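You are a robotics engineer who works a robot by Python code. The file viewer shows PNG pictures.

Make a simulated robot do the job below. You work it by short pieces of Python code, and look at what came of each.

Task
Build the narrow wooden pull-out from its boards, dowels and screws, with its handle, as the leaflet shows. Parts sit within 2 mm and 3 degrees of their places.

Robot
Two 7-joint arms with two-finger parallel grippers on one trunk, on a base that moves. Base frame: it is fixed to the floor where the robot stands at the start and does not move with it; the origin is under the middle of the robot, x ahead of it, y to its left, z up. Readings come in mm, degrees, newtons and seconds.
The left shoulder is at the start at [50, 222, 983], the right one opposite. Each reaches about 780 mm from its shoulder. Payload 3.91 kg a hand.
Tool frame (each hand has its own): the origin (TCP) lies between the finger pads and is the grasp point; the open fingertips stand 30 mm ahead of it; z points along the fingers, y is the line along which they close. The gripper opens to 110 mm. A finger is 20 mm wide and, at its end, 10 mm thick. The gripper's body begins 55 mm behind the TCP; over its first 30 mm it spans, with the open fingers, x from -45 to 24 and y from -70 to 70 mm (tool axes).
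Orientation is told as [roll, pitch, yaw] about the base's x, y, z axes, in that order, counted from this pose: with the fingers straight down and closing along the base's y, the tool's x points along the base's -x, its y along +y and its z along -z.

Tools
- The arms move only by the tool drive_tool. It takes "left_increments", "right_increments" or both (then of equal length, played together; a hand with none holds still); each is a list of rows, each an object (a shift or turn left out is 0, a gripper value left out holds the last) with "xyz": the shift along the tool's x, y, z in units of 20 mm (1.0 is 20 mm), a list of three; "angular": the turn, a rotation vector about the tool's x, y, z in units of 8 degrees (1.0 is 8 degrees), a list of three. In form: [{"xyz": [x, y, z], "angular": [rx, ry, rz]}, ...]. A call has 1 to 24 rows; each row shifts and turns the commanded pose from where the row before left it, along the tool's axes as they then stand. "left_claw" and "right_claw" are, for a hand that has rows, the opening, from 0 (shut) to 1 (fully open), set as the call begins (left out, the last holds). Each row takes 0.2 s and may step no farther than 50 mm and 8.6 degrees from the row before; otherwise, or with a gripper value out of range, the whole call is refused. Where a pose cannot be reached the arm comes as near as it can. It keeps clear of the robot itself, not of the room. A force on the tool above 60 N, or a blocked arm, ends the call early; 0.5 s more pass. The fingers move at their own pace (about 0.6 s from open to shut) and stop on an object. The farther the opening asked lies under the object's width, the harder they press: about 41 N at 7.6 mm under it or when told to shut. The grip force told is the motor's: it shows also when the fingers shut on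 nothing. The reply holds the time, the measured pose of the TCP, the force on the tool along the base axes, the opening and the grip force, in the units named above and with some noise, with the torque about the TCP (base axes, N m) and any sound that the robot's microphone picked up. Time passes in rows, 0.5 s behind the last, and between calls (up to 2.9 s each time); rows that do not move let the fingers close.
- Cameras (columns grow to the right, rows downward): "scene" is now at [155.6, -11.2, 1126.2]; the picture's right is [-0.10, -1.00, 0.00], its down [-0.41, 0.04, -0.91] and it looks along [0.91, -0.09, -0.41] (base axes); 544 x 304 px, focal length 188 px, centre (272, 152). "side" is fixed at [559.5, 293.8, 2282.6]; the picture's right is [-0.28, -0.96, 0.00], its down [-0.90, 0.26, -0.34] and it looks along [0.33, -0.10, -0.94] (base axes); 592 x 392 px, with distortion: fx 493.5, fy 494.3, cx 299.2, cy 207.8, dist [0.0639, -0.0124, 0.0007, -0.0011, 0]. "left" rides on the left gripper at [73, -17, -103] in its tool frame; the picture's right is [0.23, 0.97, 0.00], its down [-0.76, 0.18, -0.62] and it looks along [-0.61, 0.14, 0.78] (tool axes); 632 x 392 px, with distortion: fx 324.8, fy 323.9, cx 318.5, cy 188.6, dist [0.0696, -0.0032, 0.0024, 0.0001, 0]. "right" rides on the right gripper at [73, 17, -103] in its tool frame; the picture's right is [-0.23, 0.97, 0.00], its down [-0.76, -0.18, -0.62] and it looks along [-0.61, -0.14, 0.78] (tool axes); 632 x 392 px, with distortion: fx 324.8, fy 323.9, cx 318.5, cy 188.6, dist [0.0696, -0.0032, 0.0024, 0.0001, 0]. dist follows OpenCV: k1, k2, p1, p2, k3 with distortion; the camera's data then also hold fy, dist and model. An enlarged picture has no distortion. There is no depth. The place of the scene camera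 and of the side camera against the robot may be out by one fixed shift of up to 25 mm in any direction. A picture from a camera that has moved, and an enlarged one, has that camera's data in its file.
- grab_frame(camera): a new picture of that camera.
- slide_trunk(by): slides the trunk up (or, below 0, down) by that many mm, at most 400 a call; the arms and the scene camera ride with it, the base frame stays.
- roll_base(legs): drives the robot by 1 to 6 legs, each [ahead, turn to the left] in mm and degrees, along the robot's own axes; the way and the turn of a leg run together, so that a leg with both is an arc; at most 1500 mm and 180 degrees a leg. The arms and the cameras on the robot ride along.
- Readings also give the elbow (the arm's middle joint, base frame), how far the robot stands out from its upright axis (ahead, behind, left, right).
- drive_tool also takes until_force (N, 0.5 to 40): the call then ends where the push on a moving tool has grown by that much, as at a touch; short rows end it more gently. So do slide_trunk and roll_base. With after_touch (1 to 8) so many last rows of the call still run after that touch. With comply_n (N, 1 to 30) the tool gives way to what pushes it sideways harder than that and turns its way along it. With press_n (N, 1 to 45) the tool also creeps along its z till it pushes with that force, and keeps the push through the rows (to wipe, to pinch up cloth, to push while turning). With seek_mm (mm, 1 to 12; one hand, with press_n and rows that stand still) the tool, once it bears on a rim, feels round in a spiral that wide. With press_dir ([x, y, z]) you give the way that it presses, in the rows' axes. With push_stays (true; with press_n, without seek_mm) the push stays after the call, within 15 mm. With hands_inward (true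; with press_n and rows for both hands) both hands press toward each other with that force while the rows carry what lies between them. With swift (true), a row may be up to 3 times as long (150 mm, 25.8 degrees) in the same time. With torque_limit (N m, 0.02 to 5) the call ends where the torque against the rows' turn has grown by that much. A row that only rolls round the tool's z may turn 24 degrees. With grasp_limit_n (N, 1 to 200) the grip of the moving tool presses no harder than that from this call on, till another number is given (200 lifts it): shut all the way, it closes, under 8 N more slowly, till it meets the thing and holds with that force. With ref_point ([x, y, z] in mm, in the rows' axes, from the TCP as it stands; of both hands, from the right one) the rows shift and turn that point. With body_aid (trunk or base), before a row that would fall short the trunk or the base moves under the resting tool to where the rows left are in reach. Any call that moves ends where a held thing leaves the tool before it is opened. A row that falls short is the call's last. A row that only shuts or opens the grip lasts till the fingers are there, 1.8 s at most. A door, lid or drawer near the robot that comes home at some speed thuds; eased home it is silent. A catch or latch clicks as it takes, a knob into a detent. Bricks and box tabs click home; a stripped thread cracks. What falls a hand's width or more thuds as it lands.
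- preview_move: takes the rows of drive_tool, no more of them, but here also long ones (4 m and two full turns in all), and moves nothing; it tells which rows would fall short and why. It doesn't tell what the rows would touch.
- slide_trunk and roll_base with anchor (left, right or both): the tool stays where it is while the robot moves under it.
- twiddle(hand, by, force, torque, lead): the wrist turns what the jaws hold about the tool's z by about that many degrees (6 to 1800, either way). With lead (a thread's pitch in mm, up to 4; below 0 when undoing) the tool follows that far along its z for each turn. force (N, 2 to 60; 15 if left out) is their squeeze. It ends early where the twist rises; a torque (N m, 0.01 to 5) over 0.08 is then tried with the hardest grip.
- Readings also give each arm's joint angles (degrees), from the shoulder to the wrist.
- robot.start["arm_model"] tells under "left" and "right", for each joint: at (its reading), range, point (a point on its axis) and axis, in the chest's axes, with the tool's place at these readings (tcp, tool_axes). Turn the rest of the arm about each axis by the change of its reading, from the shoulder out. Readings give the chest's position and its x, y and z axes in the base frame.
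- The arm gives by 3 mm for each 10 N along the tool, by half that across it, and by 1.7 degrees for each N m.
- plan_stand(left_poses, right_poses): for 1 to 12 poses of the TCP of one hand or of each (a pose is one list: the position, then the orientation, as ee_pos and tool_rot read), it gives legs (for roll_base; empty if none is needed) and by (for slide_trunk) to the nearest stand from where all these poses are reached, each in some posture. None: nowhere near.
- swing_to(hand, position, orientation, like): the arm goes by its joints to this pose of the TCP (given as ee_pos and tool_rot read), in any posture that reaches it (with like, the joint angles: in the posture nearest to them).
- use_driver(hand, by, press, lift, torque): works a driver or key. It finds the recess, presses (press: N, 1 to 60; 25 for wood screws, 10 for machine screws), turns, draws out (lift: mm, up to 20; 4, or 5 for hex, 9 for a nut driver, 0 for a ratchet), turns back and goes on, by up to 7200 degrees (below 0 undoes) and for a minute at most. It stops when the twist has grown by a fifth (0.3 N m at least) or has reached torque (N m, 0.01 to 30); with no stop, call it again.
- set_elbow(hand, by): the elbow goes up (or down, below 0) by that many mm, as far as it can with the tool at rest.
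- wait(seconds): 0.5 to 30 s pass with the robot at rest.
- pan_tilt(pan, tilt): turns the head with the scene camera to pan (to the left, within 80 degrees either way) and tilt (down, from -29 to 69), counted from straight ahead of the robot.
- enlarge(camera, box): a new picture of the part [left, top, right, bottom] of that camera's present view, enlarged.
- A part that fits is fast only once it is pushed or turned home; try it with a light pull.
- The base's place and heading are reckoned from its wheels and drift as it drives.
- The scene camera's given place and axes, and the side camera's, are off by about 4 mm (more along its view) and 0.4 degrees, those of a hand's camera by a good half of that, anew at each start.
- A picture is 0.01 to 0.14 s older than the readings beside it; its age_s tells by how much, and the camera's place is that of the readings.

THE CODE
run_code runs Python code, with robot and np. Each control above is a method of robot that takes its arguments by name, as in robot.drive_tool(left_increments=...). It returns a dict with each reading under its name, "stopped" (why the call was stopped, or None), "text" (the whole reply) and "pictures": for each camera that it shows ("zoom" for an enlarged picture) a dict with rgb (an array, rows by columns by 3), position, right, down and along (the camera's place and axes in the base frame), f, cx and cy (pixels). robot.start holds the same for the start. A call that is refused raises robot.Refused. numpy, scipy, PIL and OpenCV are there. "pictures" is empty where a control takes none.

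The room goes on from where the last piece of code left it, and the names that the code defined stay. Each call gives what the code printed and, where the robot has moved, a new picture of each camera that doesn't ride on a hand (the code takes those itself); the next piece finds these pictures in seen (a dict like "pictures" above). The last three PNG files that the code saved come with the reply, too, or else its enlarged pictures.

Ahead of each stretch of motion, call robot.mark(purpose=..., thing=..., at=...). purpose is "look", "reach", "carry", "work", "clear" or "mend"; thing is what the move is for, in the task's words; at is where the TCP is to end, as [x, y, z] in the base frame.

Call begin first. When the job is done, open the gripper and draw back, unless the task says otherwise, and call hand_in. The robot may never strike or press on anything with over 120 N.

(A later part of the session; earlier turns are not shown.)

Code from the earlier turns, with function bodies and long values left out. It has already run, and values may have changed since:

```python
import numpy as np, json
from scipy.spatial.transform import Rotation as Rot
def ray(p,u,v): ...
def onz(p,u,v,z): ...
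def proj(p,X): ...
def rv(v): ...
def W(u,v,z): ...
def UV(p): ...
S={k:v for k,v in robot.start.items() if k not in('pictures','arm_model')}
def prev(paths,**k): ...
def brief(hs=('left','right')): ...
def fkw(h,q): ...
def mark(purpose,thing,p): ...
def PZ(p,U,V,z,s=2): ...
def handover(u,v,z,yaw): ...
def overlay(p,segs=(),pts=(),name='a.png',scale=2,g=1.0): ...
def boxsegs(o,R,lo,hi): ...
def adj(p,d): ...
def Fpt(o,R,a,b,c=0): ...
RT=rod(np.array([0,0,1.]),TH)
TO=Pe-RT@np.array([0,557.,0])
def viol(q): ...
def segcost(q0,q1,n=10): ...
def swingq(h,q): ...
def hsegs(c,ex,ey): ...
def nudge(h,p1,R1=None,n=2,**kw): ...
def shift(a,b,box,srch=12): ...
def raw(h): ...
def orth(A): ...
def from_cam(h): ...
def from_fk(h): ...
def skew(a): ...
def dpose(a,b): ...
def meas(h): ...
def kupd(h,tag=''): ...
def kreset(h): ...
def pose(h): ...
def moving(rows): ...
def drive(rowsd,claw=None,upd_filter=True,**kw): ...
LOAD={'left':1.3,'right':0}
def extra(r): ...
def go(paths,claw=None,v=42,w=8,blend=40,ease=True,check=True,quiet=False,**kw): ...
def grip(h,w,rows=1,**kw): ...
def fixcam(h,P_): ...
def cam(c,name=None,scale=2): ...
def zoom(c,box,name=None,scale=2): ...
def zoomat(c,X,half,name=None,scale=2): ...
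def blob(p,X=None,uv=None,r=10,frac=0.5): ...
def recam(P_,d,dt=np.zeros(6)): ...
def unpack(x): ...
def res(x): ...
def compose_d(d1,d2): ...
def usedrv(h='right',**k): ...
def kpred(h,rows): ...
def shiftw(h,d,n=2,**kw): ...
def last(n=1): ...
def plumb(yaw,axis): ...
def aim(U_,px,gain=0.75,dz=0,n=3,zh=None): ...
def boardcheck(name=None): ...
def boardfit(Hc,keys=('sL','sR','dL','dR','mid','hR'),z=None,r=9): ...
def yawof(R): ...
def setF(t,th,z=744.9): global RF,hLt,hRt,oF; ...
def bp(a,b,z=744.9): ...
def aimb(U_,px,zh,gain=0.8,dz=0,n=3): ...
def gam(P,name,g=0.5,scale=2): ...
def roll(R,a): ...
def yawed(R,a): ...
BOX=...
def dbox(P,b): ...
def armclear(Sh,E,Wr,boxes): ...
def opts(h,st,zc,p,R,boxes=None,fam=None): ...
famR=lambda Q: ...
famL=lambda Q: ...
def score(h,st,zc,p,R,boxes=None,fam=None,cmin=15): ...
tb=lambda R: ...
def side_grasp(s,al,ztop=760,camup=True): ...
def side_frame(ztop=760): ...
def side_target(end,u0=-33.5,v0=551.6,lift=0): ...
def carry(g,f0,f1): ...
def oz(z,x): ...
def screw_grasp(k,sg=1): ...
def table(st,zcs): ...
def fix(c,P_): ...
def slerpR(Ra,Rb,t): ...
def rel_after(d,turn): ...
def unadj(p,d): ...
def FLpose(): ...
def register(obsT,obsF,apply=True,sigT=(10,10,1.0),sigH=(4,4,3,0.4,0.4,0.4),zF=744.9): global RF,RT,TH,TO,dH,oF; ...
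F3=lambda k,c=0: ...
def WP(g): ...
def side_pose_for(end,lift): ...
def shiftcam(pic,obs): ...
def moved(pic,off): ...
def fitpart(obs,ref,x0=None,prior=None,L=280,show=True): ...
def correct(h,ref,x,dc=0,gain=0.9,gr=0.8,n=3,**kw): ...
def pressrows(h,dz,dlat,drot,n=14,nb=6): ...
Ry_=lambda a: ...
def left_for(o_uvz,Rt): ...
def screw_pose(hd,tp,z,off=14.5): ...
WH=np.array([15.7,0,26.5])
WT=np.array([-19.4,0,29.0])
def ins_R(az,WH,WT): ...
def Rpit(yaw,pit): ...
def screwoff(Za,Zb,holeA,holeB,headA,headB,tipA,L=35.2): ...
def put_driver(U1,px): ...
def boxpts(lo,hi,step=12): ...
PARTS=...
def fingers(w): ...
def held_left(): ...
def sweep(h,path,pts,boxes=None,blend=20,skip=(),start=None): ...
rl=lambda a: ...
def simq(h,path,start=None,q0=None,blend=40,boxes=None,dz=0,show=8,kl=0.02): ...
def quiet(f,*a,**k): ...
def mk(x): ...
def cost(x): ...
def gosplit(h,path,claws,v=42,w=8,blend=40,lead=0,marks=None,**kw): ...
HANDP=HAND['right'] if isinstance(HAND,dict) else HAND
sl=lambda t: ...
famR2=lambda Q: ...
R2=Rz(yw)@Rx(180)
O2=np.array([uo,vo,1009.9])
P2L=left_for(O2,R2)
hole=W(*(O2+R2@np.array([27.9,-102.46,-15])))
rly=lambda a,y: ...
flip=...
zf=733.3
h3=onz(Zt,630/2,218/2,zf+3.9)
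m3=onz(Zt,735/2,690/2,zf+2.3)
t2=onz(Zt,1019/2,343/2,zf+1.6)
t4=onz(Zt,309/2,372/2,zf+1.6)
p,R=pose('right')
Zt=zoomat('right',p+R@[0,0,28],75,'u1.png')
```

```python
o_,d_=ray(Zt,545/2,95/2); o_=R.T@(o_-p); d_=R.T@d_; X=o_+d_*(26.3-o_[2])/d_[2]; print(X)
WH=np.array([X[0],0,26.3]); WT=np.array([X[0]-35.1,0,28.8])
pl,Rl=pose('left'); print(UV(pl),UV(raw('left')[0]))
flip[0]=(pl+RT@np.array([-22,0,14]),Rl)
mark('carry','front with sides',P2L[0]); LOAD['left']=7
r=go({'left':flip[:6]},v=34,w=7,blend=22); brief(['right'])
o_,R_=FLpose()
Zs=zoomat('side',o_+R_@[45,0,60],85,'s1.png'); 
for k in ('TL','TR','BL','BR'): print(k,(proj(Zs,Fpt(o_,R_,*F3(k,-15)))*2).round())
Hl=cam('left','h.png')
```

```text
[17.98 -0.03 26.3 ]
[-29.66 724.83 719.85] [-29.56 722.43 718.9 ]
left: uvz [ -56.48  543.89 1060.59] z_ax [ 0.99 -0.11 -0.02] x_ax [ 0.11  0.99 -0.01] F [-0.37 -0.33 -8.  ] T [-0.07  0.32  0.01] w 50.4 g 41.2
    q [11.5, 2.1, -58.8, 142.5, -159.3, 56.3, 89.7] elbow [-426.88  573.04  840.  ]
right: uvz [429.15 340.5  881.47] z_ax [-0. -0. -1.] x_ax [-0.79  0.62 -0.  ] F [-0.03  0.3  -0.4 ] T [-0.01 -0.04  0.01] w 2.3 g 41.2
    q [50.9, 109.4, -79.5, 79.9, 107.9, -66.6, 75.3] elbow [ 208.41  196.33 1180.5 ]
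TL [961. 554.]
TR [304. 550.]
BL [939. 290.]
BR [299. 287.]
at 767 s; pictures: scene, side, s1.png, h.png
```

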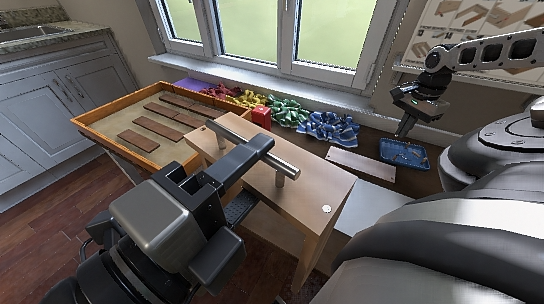

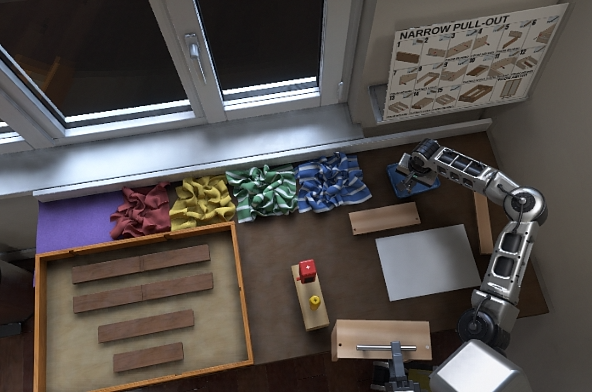

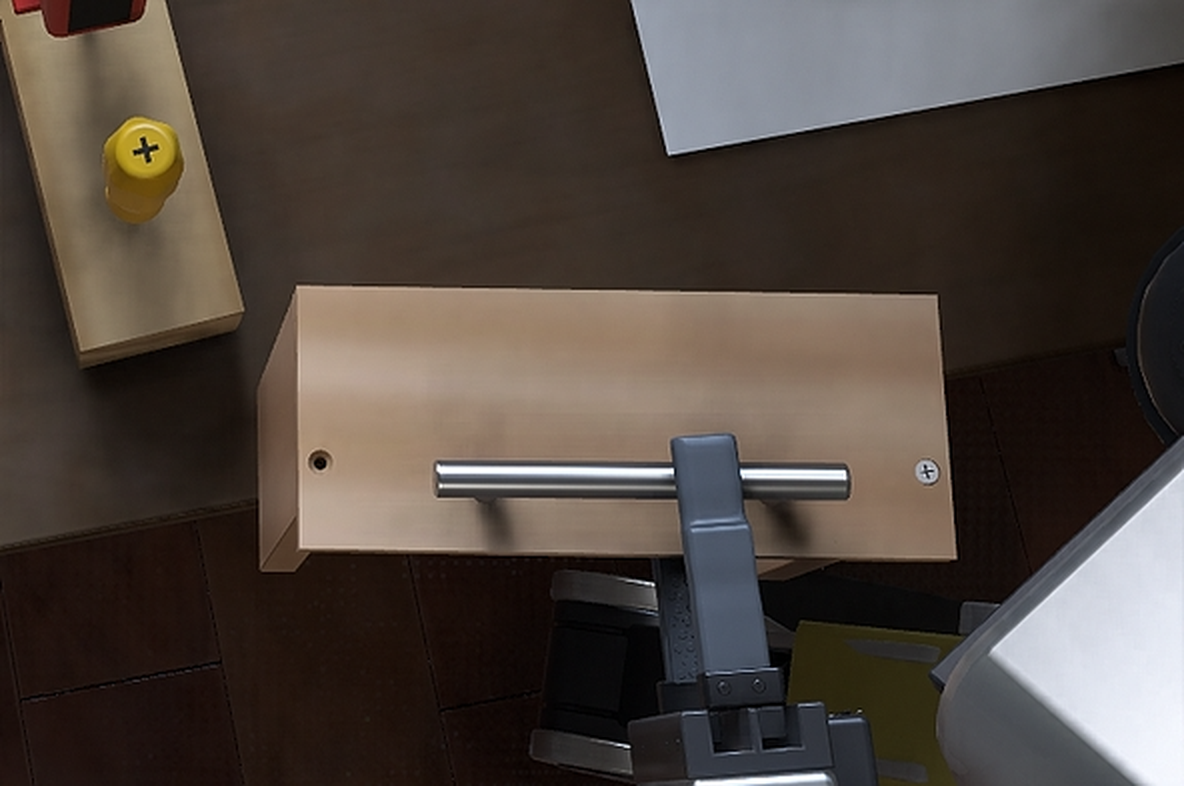

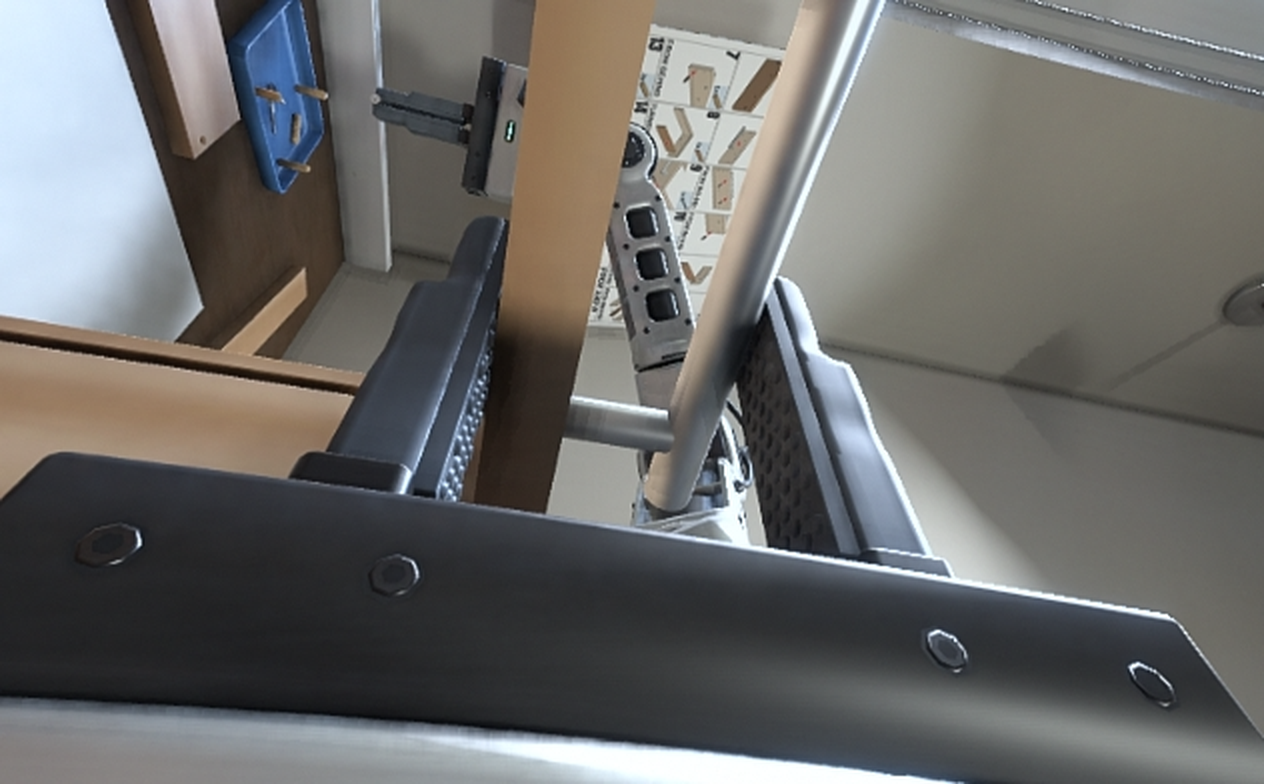

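```python
rest=flip[6:]
sweep('left',rest,held_left(),blend=15)
r=go({'left':rest},v=22,w=5,blend=15)
o_,R_=FLpose(); print(UV(o_),RT.T@R_)
Zs=zoomat('side',o_+R_@[45,0,100],85,'s1.png'); 
for k in ('TL','TR','BL','BR'): print(k,(proj(Zs,Fpt(o_,R_,*F3(k,-15)))*2).round())
for X in ((-110,12,280),(-110,86.9,280)): print(X,(proj(Zs,Fpt(o_,R_,*X))*2).round())
Zc=zoomat('scene',o_+R_@[45,0,200],90,'s2.png')
for X in ((110,12,280),(110,86.9,280),(95,12,280),(-95,12,280)): print(X,(proj(Zc,Fpt(o_,R_,*X))*2).round())
```

```text
{'table': (np.float64(9.9), 0.94), 'block': (np.float64(11.7), 0.94), 'yellow': (np.float64(40.1), 0.94), 'sheet': (np.float64(35.5), 0.94)}
left: uvz [  23.95  525.47 1046.15] z_ax [ 0.96 -0.27 -0.  ] x_ax [0.27 0.96 0.01] F [ 0.47  0.34 -8.  ] T [-0.08  0.34  0.  ] w 50.4 g 40.8
    q [21.6, -4.7, -62.6, 123.0, -147.2, 45.1, 83.5] elbow [-377.57  607.5   856.4 ]
[  28.28  548.5  1020.21] [[ 0.94 -0.34 -0.  ]
 [-0.34 -0.94  0.01]
 [-0.   -0.01 -1.  ]]
TL [946. 532.]
TR [318. 419.]
BL [967. 285.]
BR [354. 177.]
(-110, 12, 280) [265. 486.]
(-110, 86.9, 280) [291. 315.]
(110, 12, 280) [675. 667.]
(110, 86.9, 280) [795. 530.]
(95, 12, 280) [645. 633.]
(-95, 12, 280) [336. 297.]
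at 771 s; pictures: scene, side, s1.png, s2.png
```

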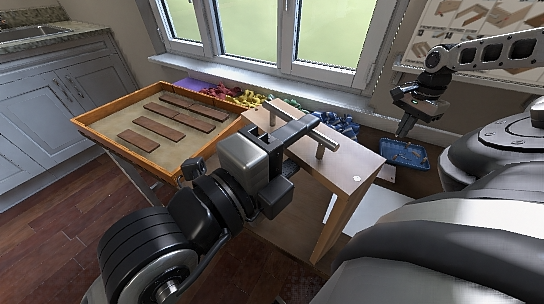

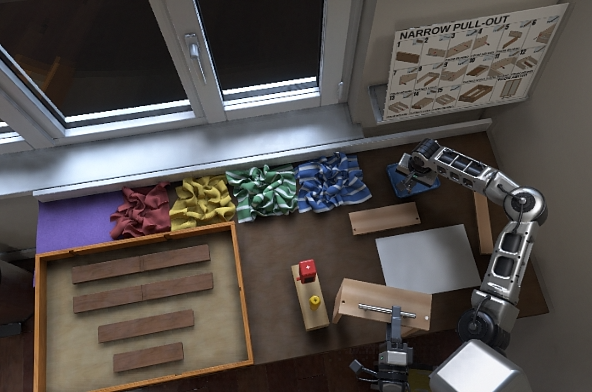

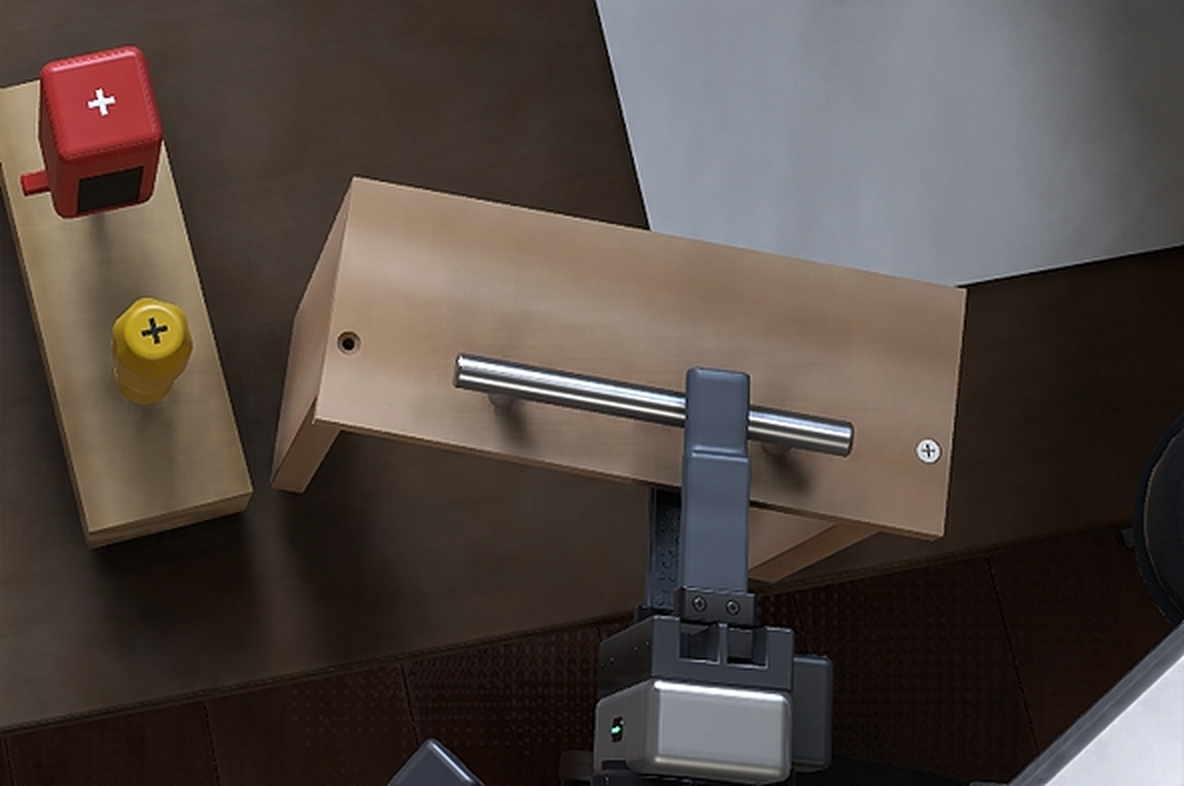

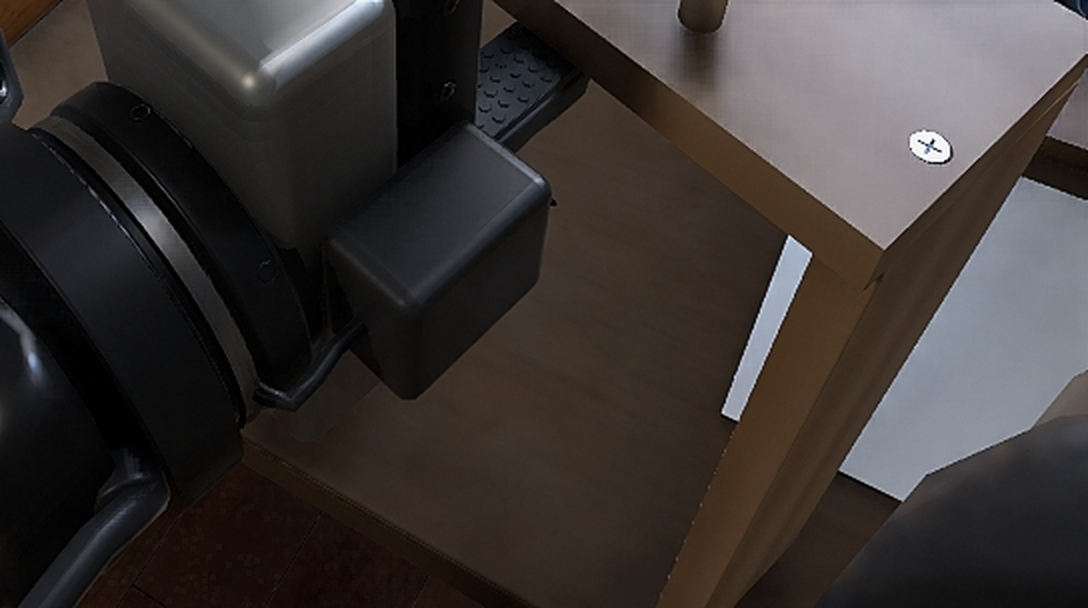

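```python
pl,Rl=pose('left')
dR=np.degrees(Rot.from_matrix(P2L[1]@Rl.T).as_rotvec()); print(RT.T@dR)
r=drive({'left':pressrows('left',12.0,[0,0,0],dR*0.6,n=7,nb=3)+[{},{}]},until_force=9); brief(['left']); print(RT.T@np.array(S['left_mean force']),UV(raw('left')[0]))
```

```text
[-0.33 -0.02 -0.19]
left: uvz [  23.76  524.92 1035.19] z_ax [ 0.96 -0.27  0.  ] x_ax [0.27 0.96 0.  ] F [-0.82  0.23 -7.  ] T [-0.05  0.29  0.  ] w 50.4 g 40.8
    q [20.5, -3.4, -63.2, 122.3, -146.7, 42.9, 82.2] elbow [-382.27  602.86  852.5 ]
[ 0.11  0.23 -7.14] [  24.58  524.48 1035.5 ]
at 775 s; pictures: scene, side
```

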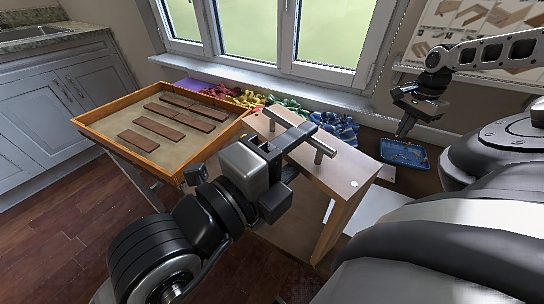

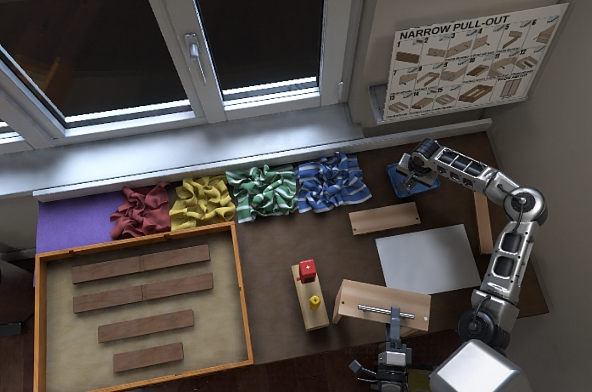

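```python
r=drive({'left':pressrows('left',2.0,[0,0,0],[0,0,0],n=2)+[{},{}]}); brief(['left']); print(RT.T@np.array(S['left_mean force']),UV(raw('left')[0])); LOAD['left']=0
Zs=zoomat('side',hole+RT@np.array([0,-100,0]),75,'s1.png')
p,R=pose('right')
def boxesP2(O2,R2):
    B={k:BOX[k] for k in BOX}
    for j,a in enumerate(np.linspace(-110,110,7)[:-1]):
        X=np.array([[b,aa,c] for b in (0,87) for aa in (a,a+36.7) for c in (-15,0)])@R2.T+O2; B['f%d'%j]=(X.min(0),X.max(0))
    for n_,pts in (('bar',PARTS['bar']),('sL',PARTS['sideL']),('sR',PARTS['sideR'])):
        X=pts@R2.T+O2; B[n_]=(X.min(0),X.max(0))
    return B
BP2=boxesP2(O2,R2)
for az in (25,32,38):
    Ri=ins_R(az,WH,WT); pi=hole-Ri@WT; mid=(W(260,560,1030),Rpit(-35,20))
    pathC=[mid,(W(170,600,1085),slerpR(mid[1],Ri,0.7)),(pi+[0,0,28],Ri),(pi+[0,0,-7],Ri)]
    print(az,prev({'right':pathC})['text'][:150])
    X=((HANDP@Ri.T+pathC[-1][0]-TO)@RT-O2)@R2; print(' hand to front',dbox(X,([0,-110,-15],[87,110,0])).min(),' to bar',dbox(X,([15,-68,-52],[27,68,-15])).min())
    o2=simq('right',pathC,boxes=BP2,show=4,kl=0.05)
```

```text
left: uvz [  23.76  524.92 1033.19] z_ax [ 0.96 -0.27  0.  ] x_ax [0.27 0.96 0.  ] F [ 0.25  0.62 -1.5 ] T [-0.08  0.34 -0.04] w 50.4 g 41.0
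    q [20.5, -3.4, -63.2, 122.2, -146.5, 42.7, 82.1] elbow [-383.17  603.98  852.2 ]
[ 0.08  0.19 -1.86] [  24.58  524.58 1035.5 ]
25 right hand would fall short: row 16, 17 (row 16: joint 3, 5 at its end (1 is at the shoulder); short by 9.0 mm and 3.0 degrees; another posture of the
 hand to front 19.016931023359874  to bar 76.08856393192305
  [425. 346. 885.] [ 51. 110. -79.  81. 108. -67.  76.] E [ 206.  194. 1183.] clear 55 margin 37
  [318. 484. 979.] [ 53. 106. -56.  99. 112. -85. 100.] E [ 215.  207. 1177.] clear 55 margin 30
  [ 216.  580. 1057.] [ 55.  95. -45. 100. 135. -87. 110.] E [ 237.  245. 1147.] clear 55 margin 28
  [ 113.  623. 1037.] [ 47.  90. -62. 106. 177. -69.  76.] E [ 244.  266. 1122.] clear 55 margin -13
min clear 55 min margin -13
32 right hand would fall short: row 17 (row 17: joint 3, 5 at its end (1 is at the shoulder); short by 7.0 mm and 1.0 degrees; another posture of the arm
 hand to front 10.636491435473525  to bar 67.39488460295452
  [425. 346. 885.] [ 51. 110. -79.  81. 108. -67.  76.] E [ 206.  194. 1183.] clear 55 margin 37
  [322. 480. 976.] [ 53. 106. -57.  99. 112. -84.  99.] E [ 214.  205. 1178.] clear 55 margin 31
  [ 214.  581. 1058.] [ 55.  97. -46. 101. 137. -83. 110.] E [ 233.  237. 1153.] clear 55 margin 27
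  [ 112.  620. 1037.] [ 54.  95. -72. 111. 181. -61.  73.] E [ 238.  246. 1137.] clear 55 margin -17
min clear 55 min margin -17
38 every row is in reach
 hand to front 2.321045364437552  to bar 59.152339372904294
  [425. 346. 885.] [ 51. 110. -79.  81. 108. -67.  76.] E [ 206.  194. 1183.] clear 55 margin 37
  [319. 484. 978.] [ 53. 106. -56.  99. 112. -84. 100.] E [ 214.  207. 1177.] clear 55 margin 31
  [ 216.  579. 1057.] [ 56.  99. -47. 103. 136. -81. 111.] E [ 230.  232. 1157.] clear 55 margin 28
  [ 110.  618. 1037.] [ 61.  98. -80. 116. 184. -55.  70.] E [ 230.  229. 1143.] clear 55 margin -20
min clear 55 min margin -20
at 779 s; pictures: scene, side, s1.png
```

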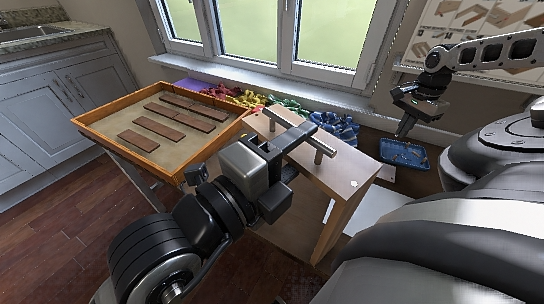

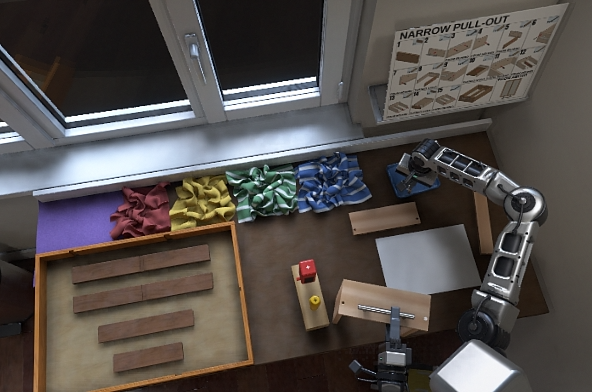

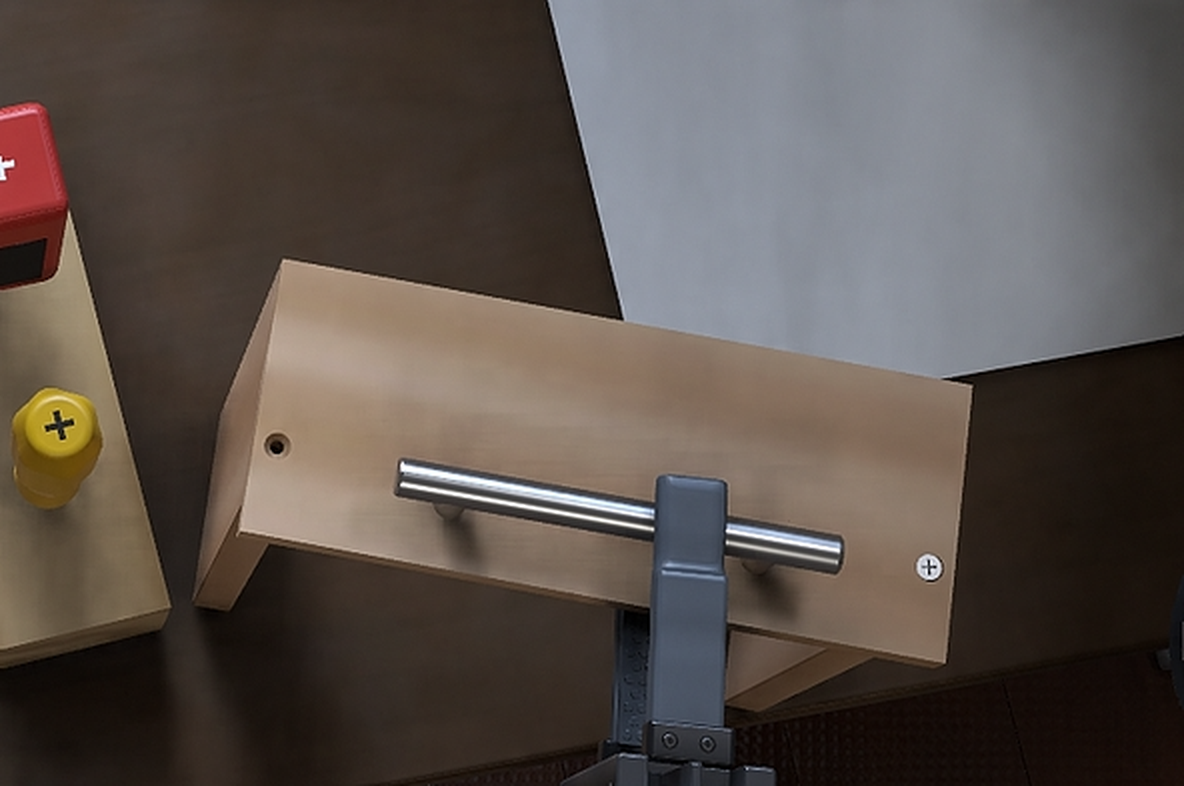

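```python
hole=onz(Zs,277/2,445/2,1024.9); print(UV(hole), UV(onz(Zs,929/2,567/2,1024.9)))
for az in (-5,5,15):
  Ri=ins_R(az,WH,WT); pi=hole-Ri@WT
  for mid in ((W(260,590,1030),Rpit(-30,10)),(W(230,620,1060),Rpit(-20,10))):
    pathC=[mid,(W(165,630,1085),slerpR(mid[1],Ri,0.7)),(pi+[0,0,28],Ri),(pi+[0,0,-7],Ri)]
    print(az,prev({'right':pathC})['text'][:150])
    o2=simq('right',pathC,boxes=BP2,show=2,kl=0.05); sweep('right',pathC,np.r_[HANDP,fingers(3)],BP2,blend=40)
```

```text
[  89.49  636.01 1024.9 ] [  18.21  444.09 1024.9 ]
-5 every row is in reach
  [425. 346. 885.] [ 51. 110. -79.  81. 107. -67.  77.] E [ 206.  194. 1183.] clear 55 margin 37
  [ 117.  638. 1037.] [  44.   61.  -38.   83.  156. -105.   95.] E [ 238.  375. 1027.] clear 14 margin 8
min clear 14 min margin 7
{'red': (np.float64(44.7), 0.99), 'f0': (np.float64(0.0), 0.99), 'f1': (np.float64(3.6), 0.99), 'f2': (np.float64(37.7), 0.99), 'bar': (np.float64(21.1), 0.99), 'sR': (np.float64(15.0), 0.99)}
-5 every row is in reach
  [425. 346. 885.] [ 51. 110. -79.  81. 107. -67.  77.] E [ 206.  194. 1183.] clear 55 margin 37
  [ 117.  638. 1037.] [  45.   61.  -41.   83.  156. -105.   94.] E [ 240.  374. 1031.] clear 16 margin 8
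min clear 16 min margin 0
{'red': (np.float64(44.7), 0.99), 'f0': (np.float64(0.0), 0.99), 'f1': (np.float64(3.6), 0.99), 'f2': (np.float64(37.7), 0.99), 'bar': (np.float64(21.1), 0.99), 'sR': (np.float64(15.0), 0.99)}
5 every row is in reach
  [425. 346. 885.] [ 51. 110. -79.  81. 107. -67.  77.] E [ 206.  194. 1183.] clear 55 margin 37
  [ 117.  634. 1037.] [ 36.  68. -35.  90. 159. -94.  93.] E [ 244.  335. 1041.] clear 33 margin 5
min clear 33 min margin 4
{'red': (np.float64(50.2), 0.99), 'f0': (np.float64(0.0), 0.99), 'f1': (np.float64(1.4), 0.99), 'f2': (np.float64(33.5), 0.99), 'bar': (np.float64(20.5), 0.97), 'sR': (np.float64(15.0), 0.99)}
5 every row is in reach
  [425. 346. 885.] [ 51. 110. -79.  81. 107. -67.  77.] E [ 206.  194. 1183.] clear 55 margin 37
  [ 117.  634. 1037.] [ 38.  69. -37.  90. 160. -94.  92.] E [ 245.  335. 1045.] clear 34 margin 4
min clear 34 min margin 0
{'red': (np.float64(50.2), 0.99), 'f0': (np.float64(0.0), 0.99), 'f1': (np.float64(1.4), 0.99), 'f2': (np.float64(33.5), 0.99), 'bar': (np.float64(20.5), 0.97), 'sR': (np.float64(15.0), 0.99)}
15 every row is in reach
  [425. 346. 885.] [ 51. 110. -79.  81. 107. -67.  77.] E [ 206.  194. 1183.] clear 55 margin 37
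  [ 116.  629. 1037.] [ 31.  78. -37.  97. 166. -81.  86.] E [ 247.  297. 1076.] clear 51 margin -2
min clear 51 min margin -3
{'red': (np.float64(59.6), 0.99), 'f0': (np.float64(0.0), 0.99), 'f1': (np.float64(1.4), 0.99), 'f2': (np.float64(26.2), 0.99), 'f3': (np.float64(46.6), 0.99), 'bar': (np.float64(20.5), 0.97), 'sR': (np.float64(15.0), 0.99)}
15 every row is in reach
  [425. 346. 885.] [ 51. 110. -79.  81. 107. -67.  77.] E [ 206.  194. 1183.] clear 55 margin 37
  [ 116.  629. 1037.] [ 32.  79. -38.  97. 166. -81.  86.] E [ 247.  297. 1077.] clear 51 margin -2
min clear 47 min margin -3
{'red': (np.float64(59.6), 0.99), 'f0': (np.float64(0.0), 0.99), 'f1': (np.float64(1.4), 0.99), 'f2': (np.float64(26.2), 0.99), 'f3': (np.float64(46.6), 0.99), 'bar': (np.float64(20.5), 0.97), 'sR': (np.float64(15.0), 0.99)}
at 784 s; pictures: scene, side
```

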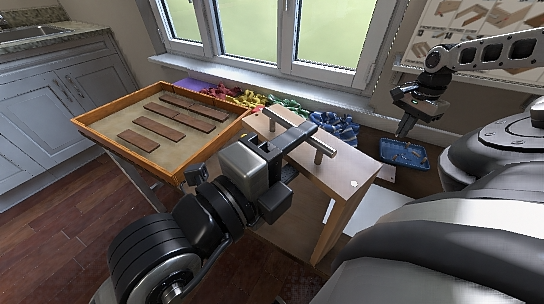

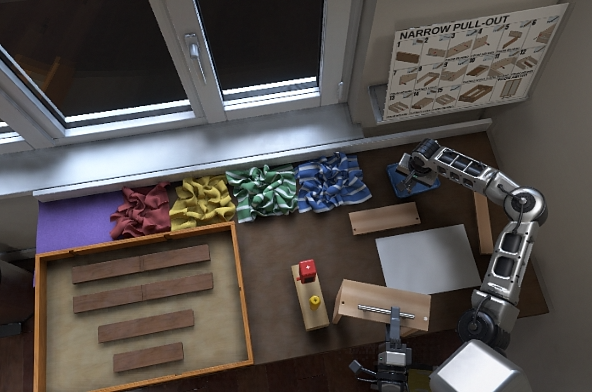

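```python
az=5; Ri=ins_R(az,WH,WT); bdir=RT@R2[:,0]; adir=np.cross([0,0,1.],bdir)
hole1=hole+bdir*2.4; pi=hole1-Ri@WT; mid=(W(260,590,1030),Rpit(-30,10))
pathC=[mid,(W(165,630,1085),slerpR(mid[1],Ri,0.7)),(pi+[0,0,28],Ri),(pi+[0,0,11],Ri)]
pl,Rl=pose('left'); M=rv(adir*0.5); Lp=(pl+bdir*2.5+[0,0,-0.3],M@Rl)
mark('carry','wood screw',hole1-Ri@WT+[0,0,-6])
r=go({'right':pathC,'left':[Lp]},v=36,w=7)
p,R=pose('right'); T=p+R@WT
Za=zoomat('scene',hole1+[0,0,20],30,'s2.png'); Zb=zoomat('side',hole1+[0,0,20],16,'s1.png'); Hc=cam('right','h.png')
for Z_ in (Za,Zb): print('hole',(proj(Z_,hole1)*2).round(),'head',(proj(Z_,p+R@WH)*2).round(),'tip',(proj(Z_,T)*2).round())
```

```text
right: uvz [ 119.68  629.   1056.95] z_ax [-0.99  0.08 -0.07] x_ax [-0.07  0.    1.  ] F [ 0.23 -0.28 -0.3 ] T [0.02 0.   0.02] w 2.5 g 40.9
    q [41.3, 71.5, -39.5, 90.9, 162.5, -93.6, 93.0] elbow [ 249.3   332.33 1058.1 ]
left: uvz [  26.1   524.07 1032.89] z_ax [ 0.96 -0.27 -0.01] x_ax [0.27 0.96 0.  ] F [-2.3  -0.11  3.5 ] T [0.   0.1  0.02] w 50.4 g 41.1
    q [20.5, -3.8, -63.0, 122.1, -146.5, 43.2, 82.0] elbow [-379.23  600.32  854.9 ]
hole [555. 478.] head [567.  39.] tip [584. 374.]
hole [570. 432.] head [670. 320.] tip [629. 393.]
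at 789 s; pictures: scene, side, s2.png, s1.png, h.png
```

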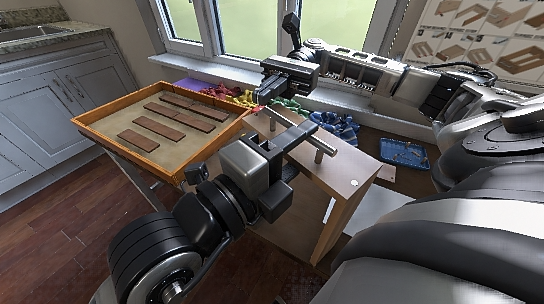

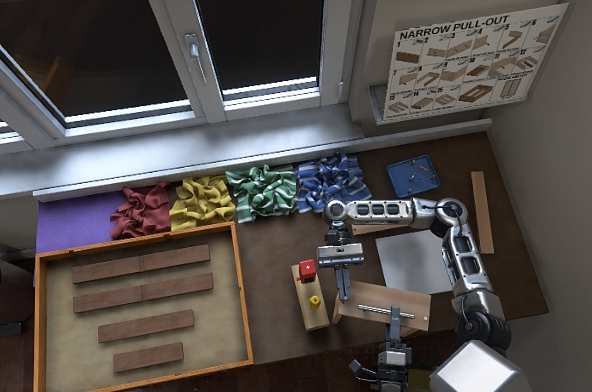

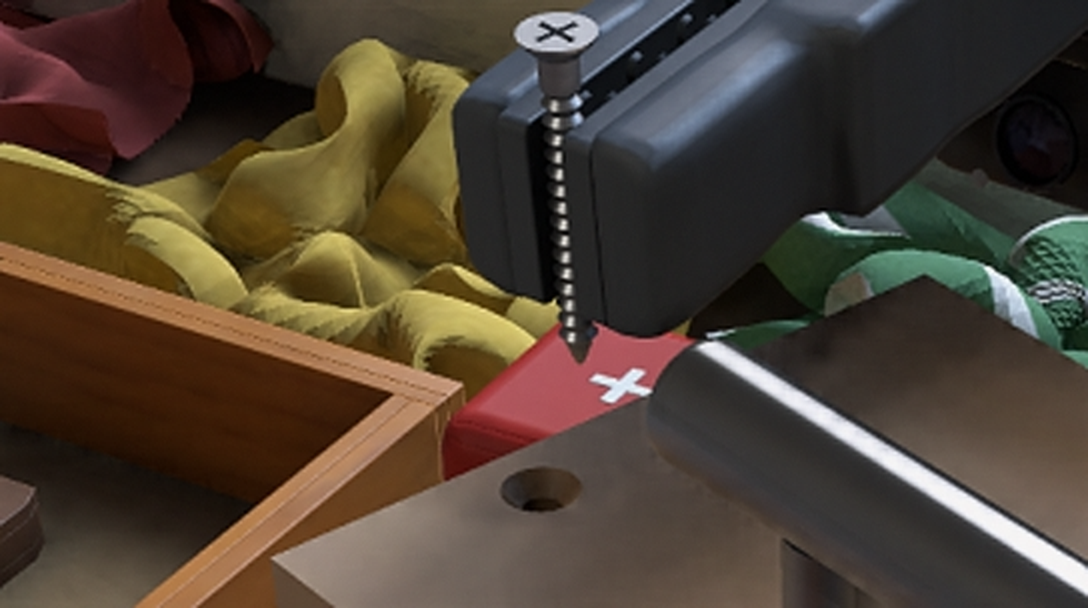

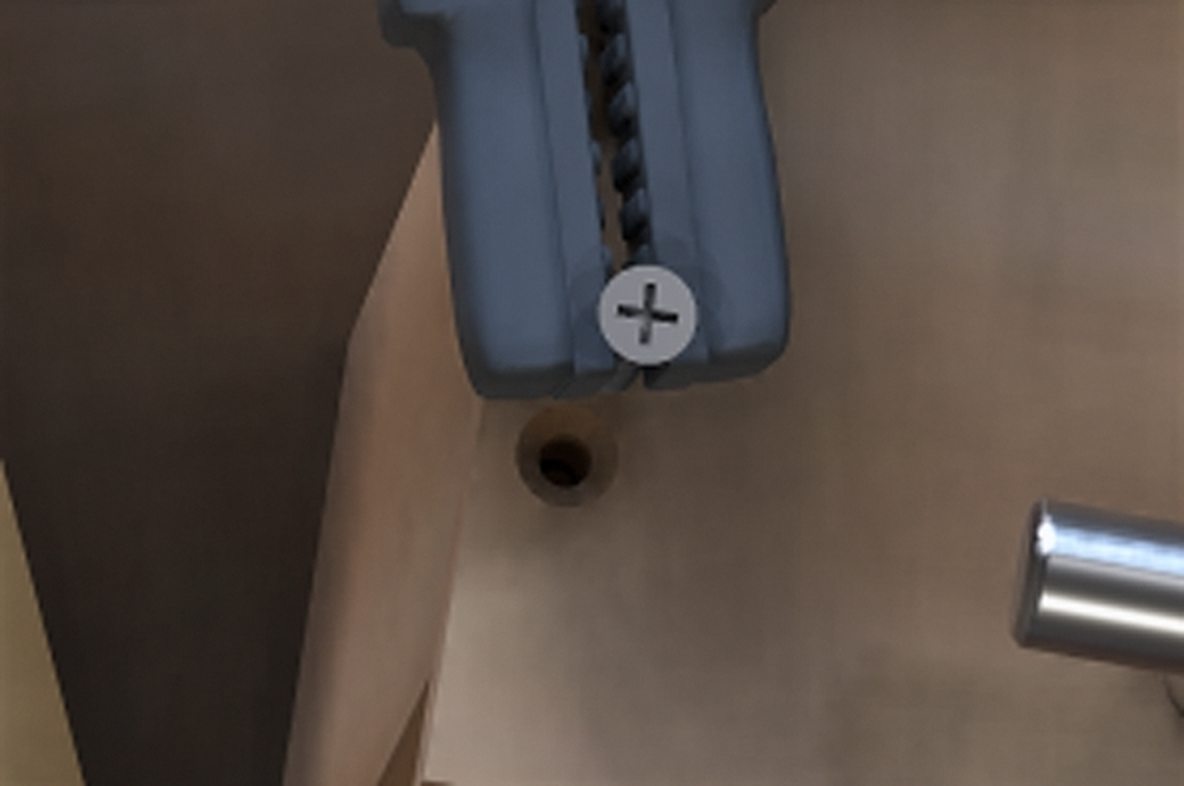

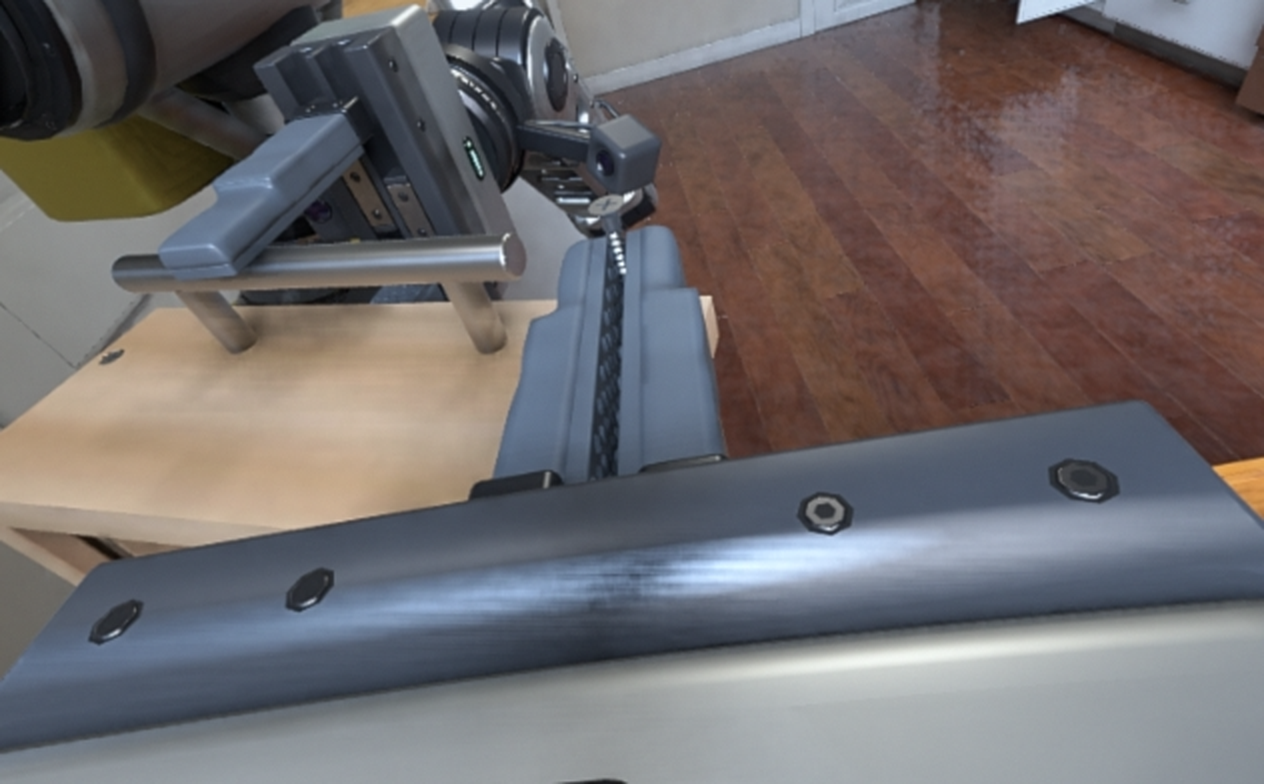

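```python
Hh,Hd,Tp=screwoff(Za,Zb,(541,489),(567,455),(557,32),(648,314),(582,364))
print(UV(Hd))
for dz in (-1,0,1): print(dz,RT.T@(onz(Za,582/2,364/2,Hd[2]-35.2+dz)-Hh))
# tip straight under the head?
print('plumb tip px',proj(Za,Hd-[0,0,35.2])*2)
```

```text
hole [  90.    635.79 1024.42] [0.07, 0.07] head-hole [ 3.09 -2.92 48.63] [0.03, 0.03] tip-hole [ 3.85 -3.23 13.43]
[  93.09  632.87 1073.05]
-1 [ 5.26 -2.29 12.43]
0 [ 3.85 -3.23 13.43]
1 [ 2.44 -4.16 14.43]
plumb tip px [575.35 366.68]
at 789 s; pictures: none, as the robot has not moved
```

```python
shiftw('right',RT@np.array([-3.2,3.1,0])*0.92+[0,0,-9],3); brief(['right'])
Za=zoomat('scene',hole1+[0,0,20],30,'s2.png'); Zb=zoomat('side',hole1+[0,0,20],16,'s1.png')
```

```text
right: uvz [ 117.8   631.95 1048.54] z_ax [-0.99  0.08 -0.07] x_ax [-0.07  0.    1.  ] F [ 0.61 -0.05 -0.2 ] T [-0.02 -0.01 -0.03] w 2.5 g 40.8
    q [40.9, 70.6, -39.9, 90.4, 161.6, -93.4, 92.3] elbow [ 246.56  332.59 1053.4 ]
at 793 s; pictures: scene, side, s2.png, s1.png
```

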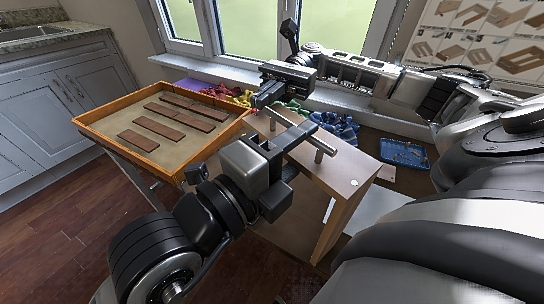

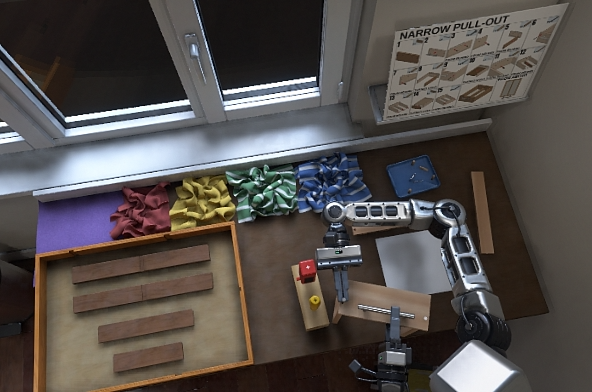

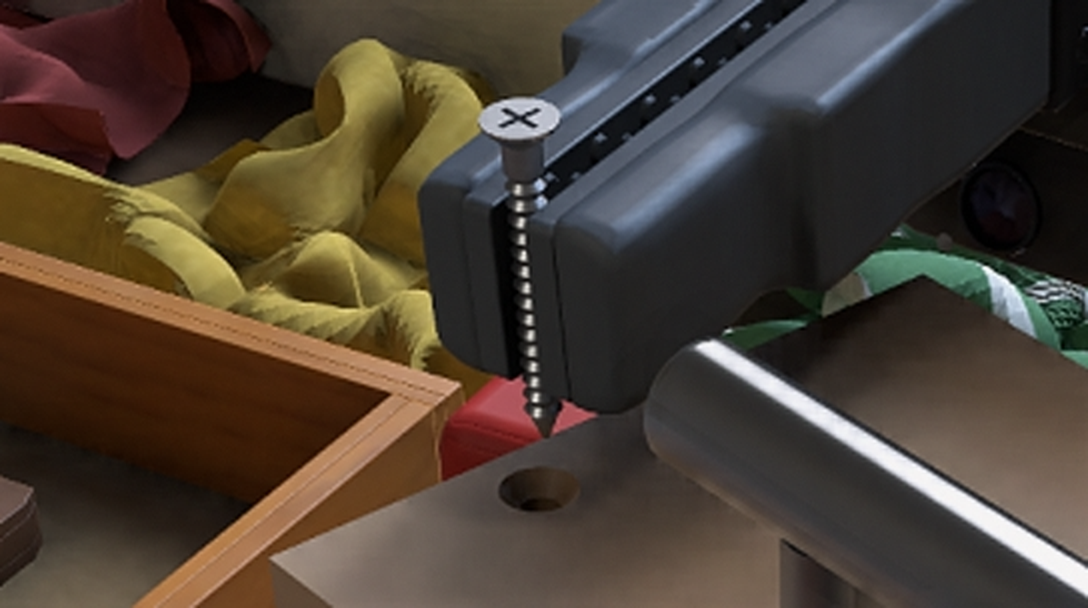

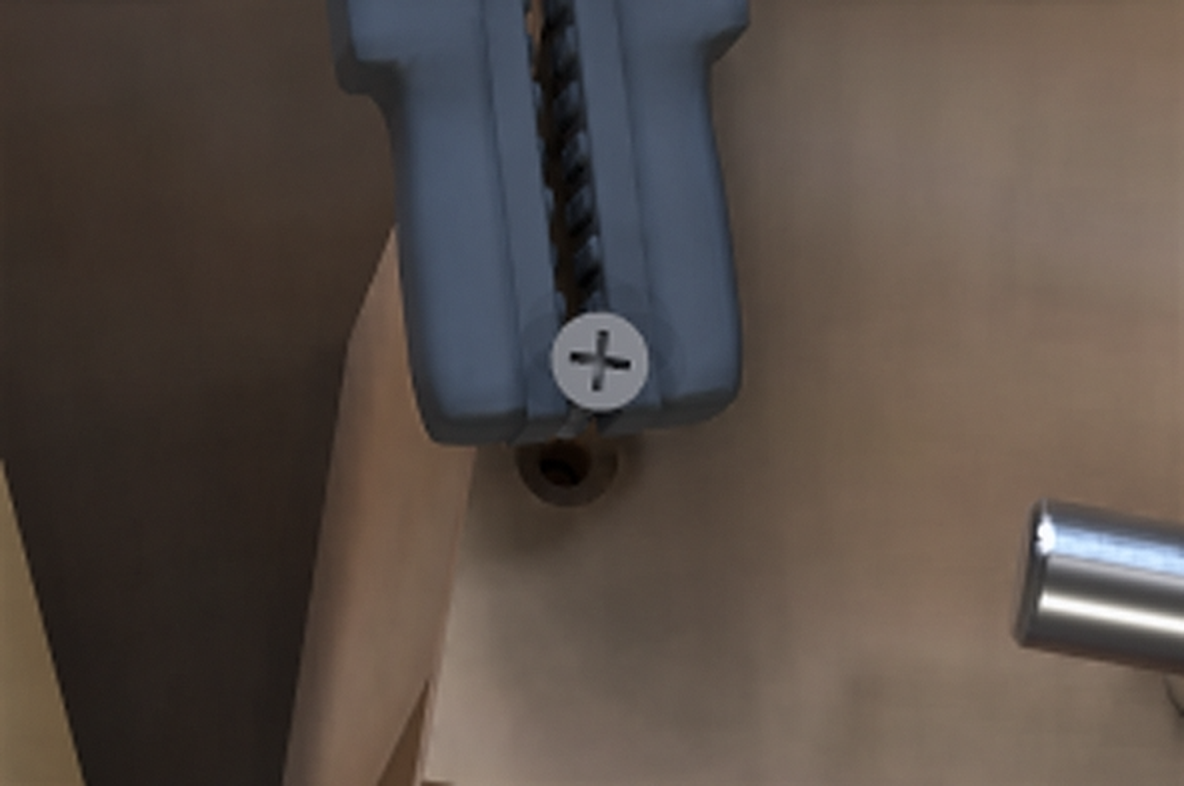

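```python
Hh,Hd,Tp=screwoff(Za,Zb,(540,489),(567,455),(519,117),(600,360),(546,438))
off=((Hd-Hh)*0.5+(Tp-Hh)*0.5); h_=Tp[2]-Hh[2]; off[2]=0
r=drive({'right':pressrows('right',h_+6.2,-off*0.85,[0,0,0],n=8,nb=3)},until_force=3); brief(['right'])
Za=zoomat('scene',hole1+[0,0,20],30,'s2.png'); Zb=zoomat('side',hole1+[0,0,20],16,'s1.png')
```

```text
hole [  90.03  635.76 1024.37] [0.04, 0.04] head-hole [ 1.37  0.58 40.1 ] [0.01, 0.01] tip-hole [1.93 0.22 4.9 ]
right: uvz [ 115.52  632.12 1037.3 ] z_ax [-0.99  0.08 -0.07] x_ax [-0.07  0.    1.  ] F [ 0.72 -0.14  1.8 ] T [-0.01  0.05  0.02] w 2.5 g 40.8
    q [39.6, 70.1, -40.3, 90.3, 161.0, -93.1, 90.7] elbow [ 245.11  334.27 1049.4 ]
at 797 s; pictures: scene, side, s2.png, s1.png
```

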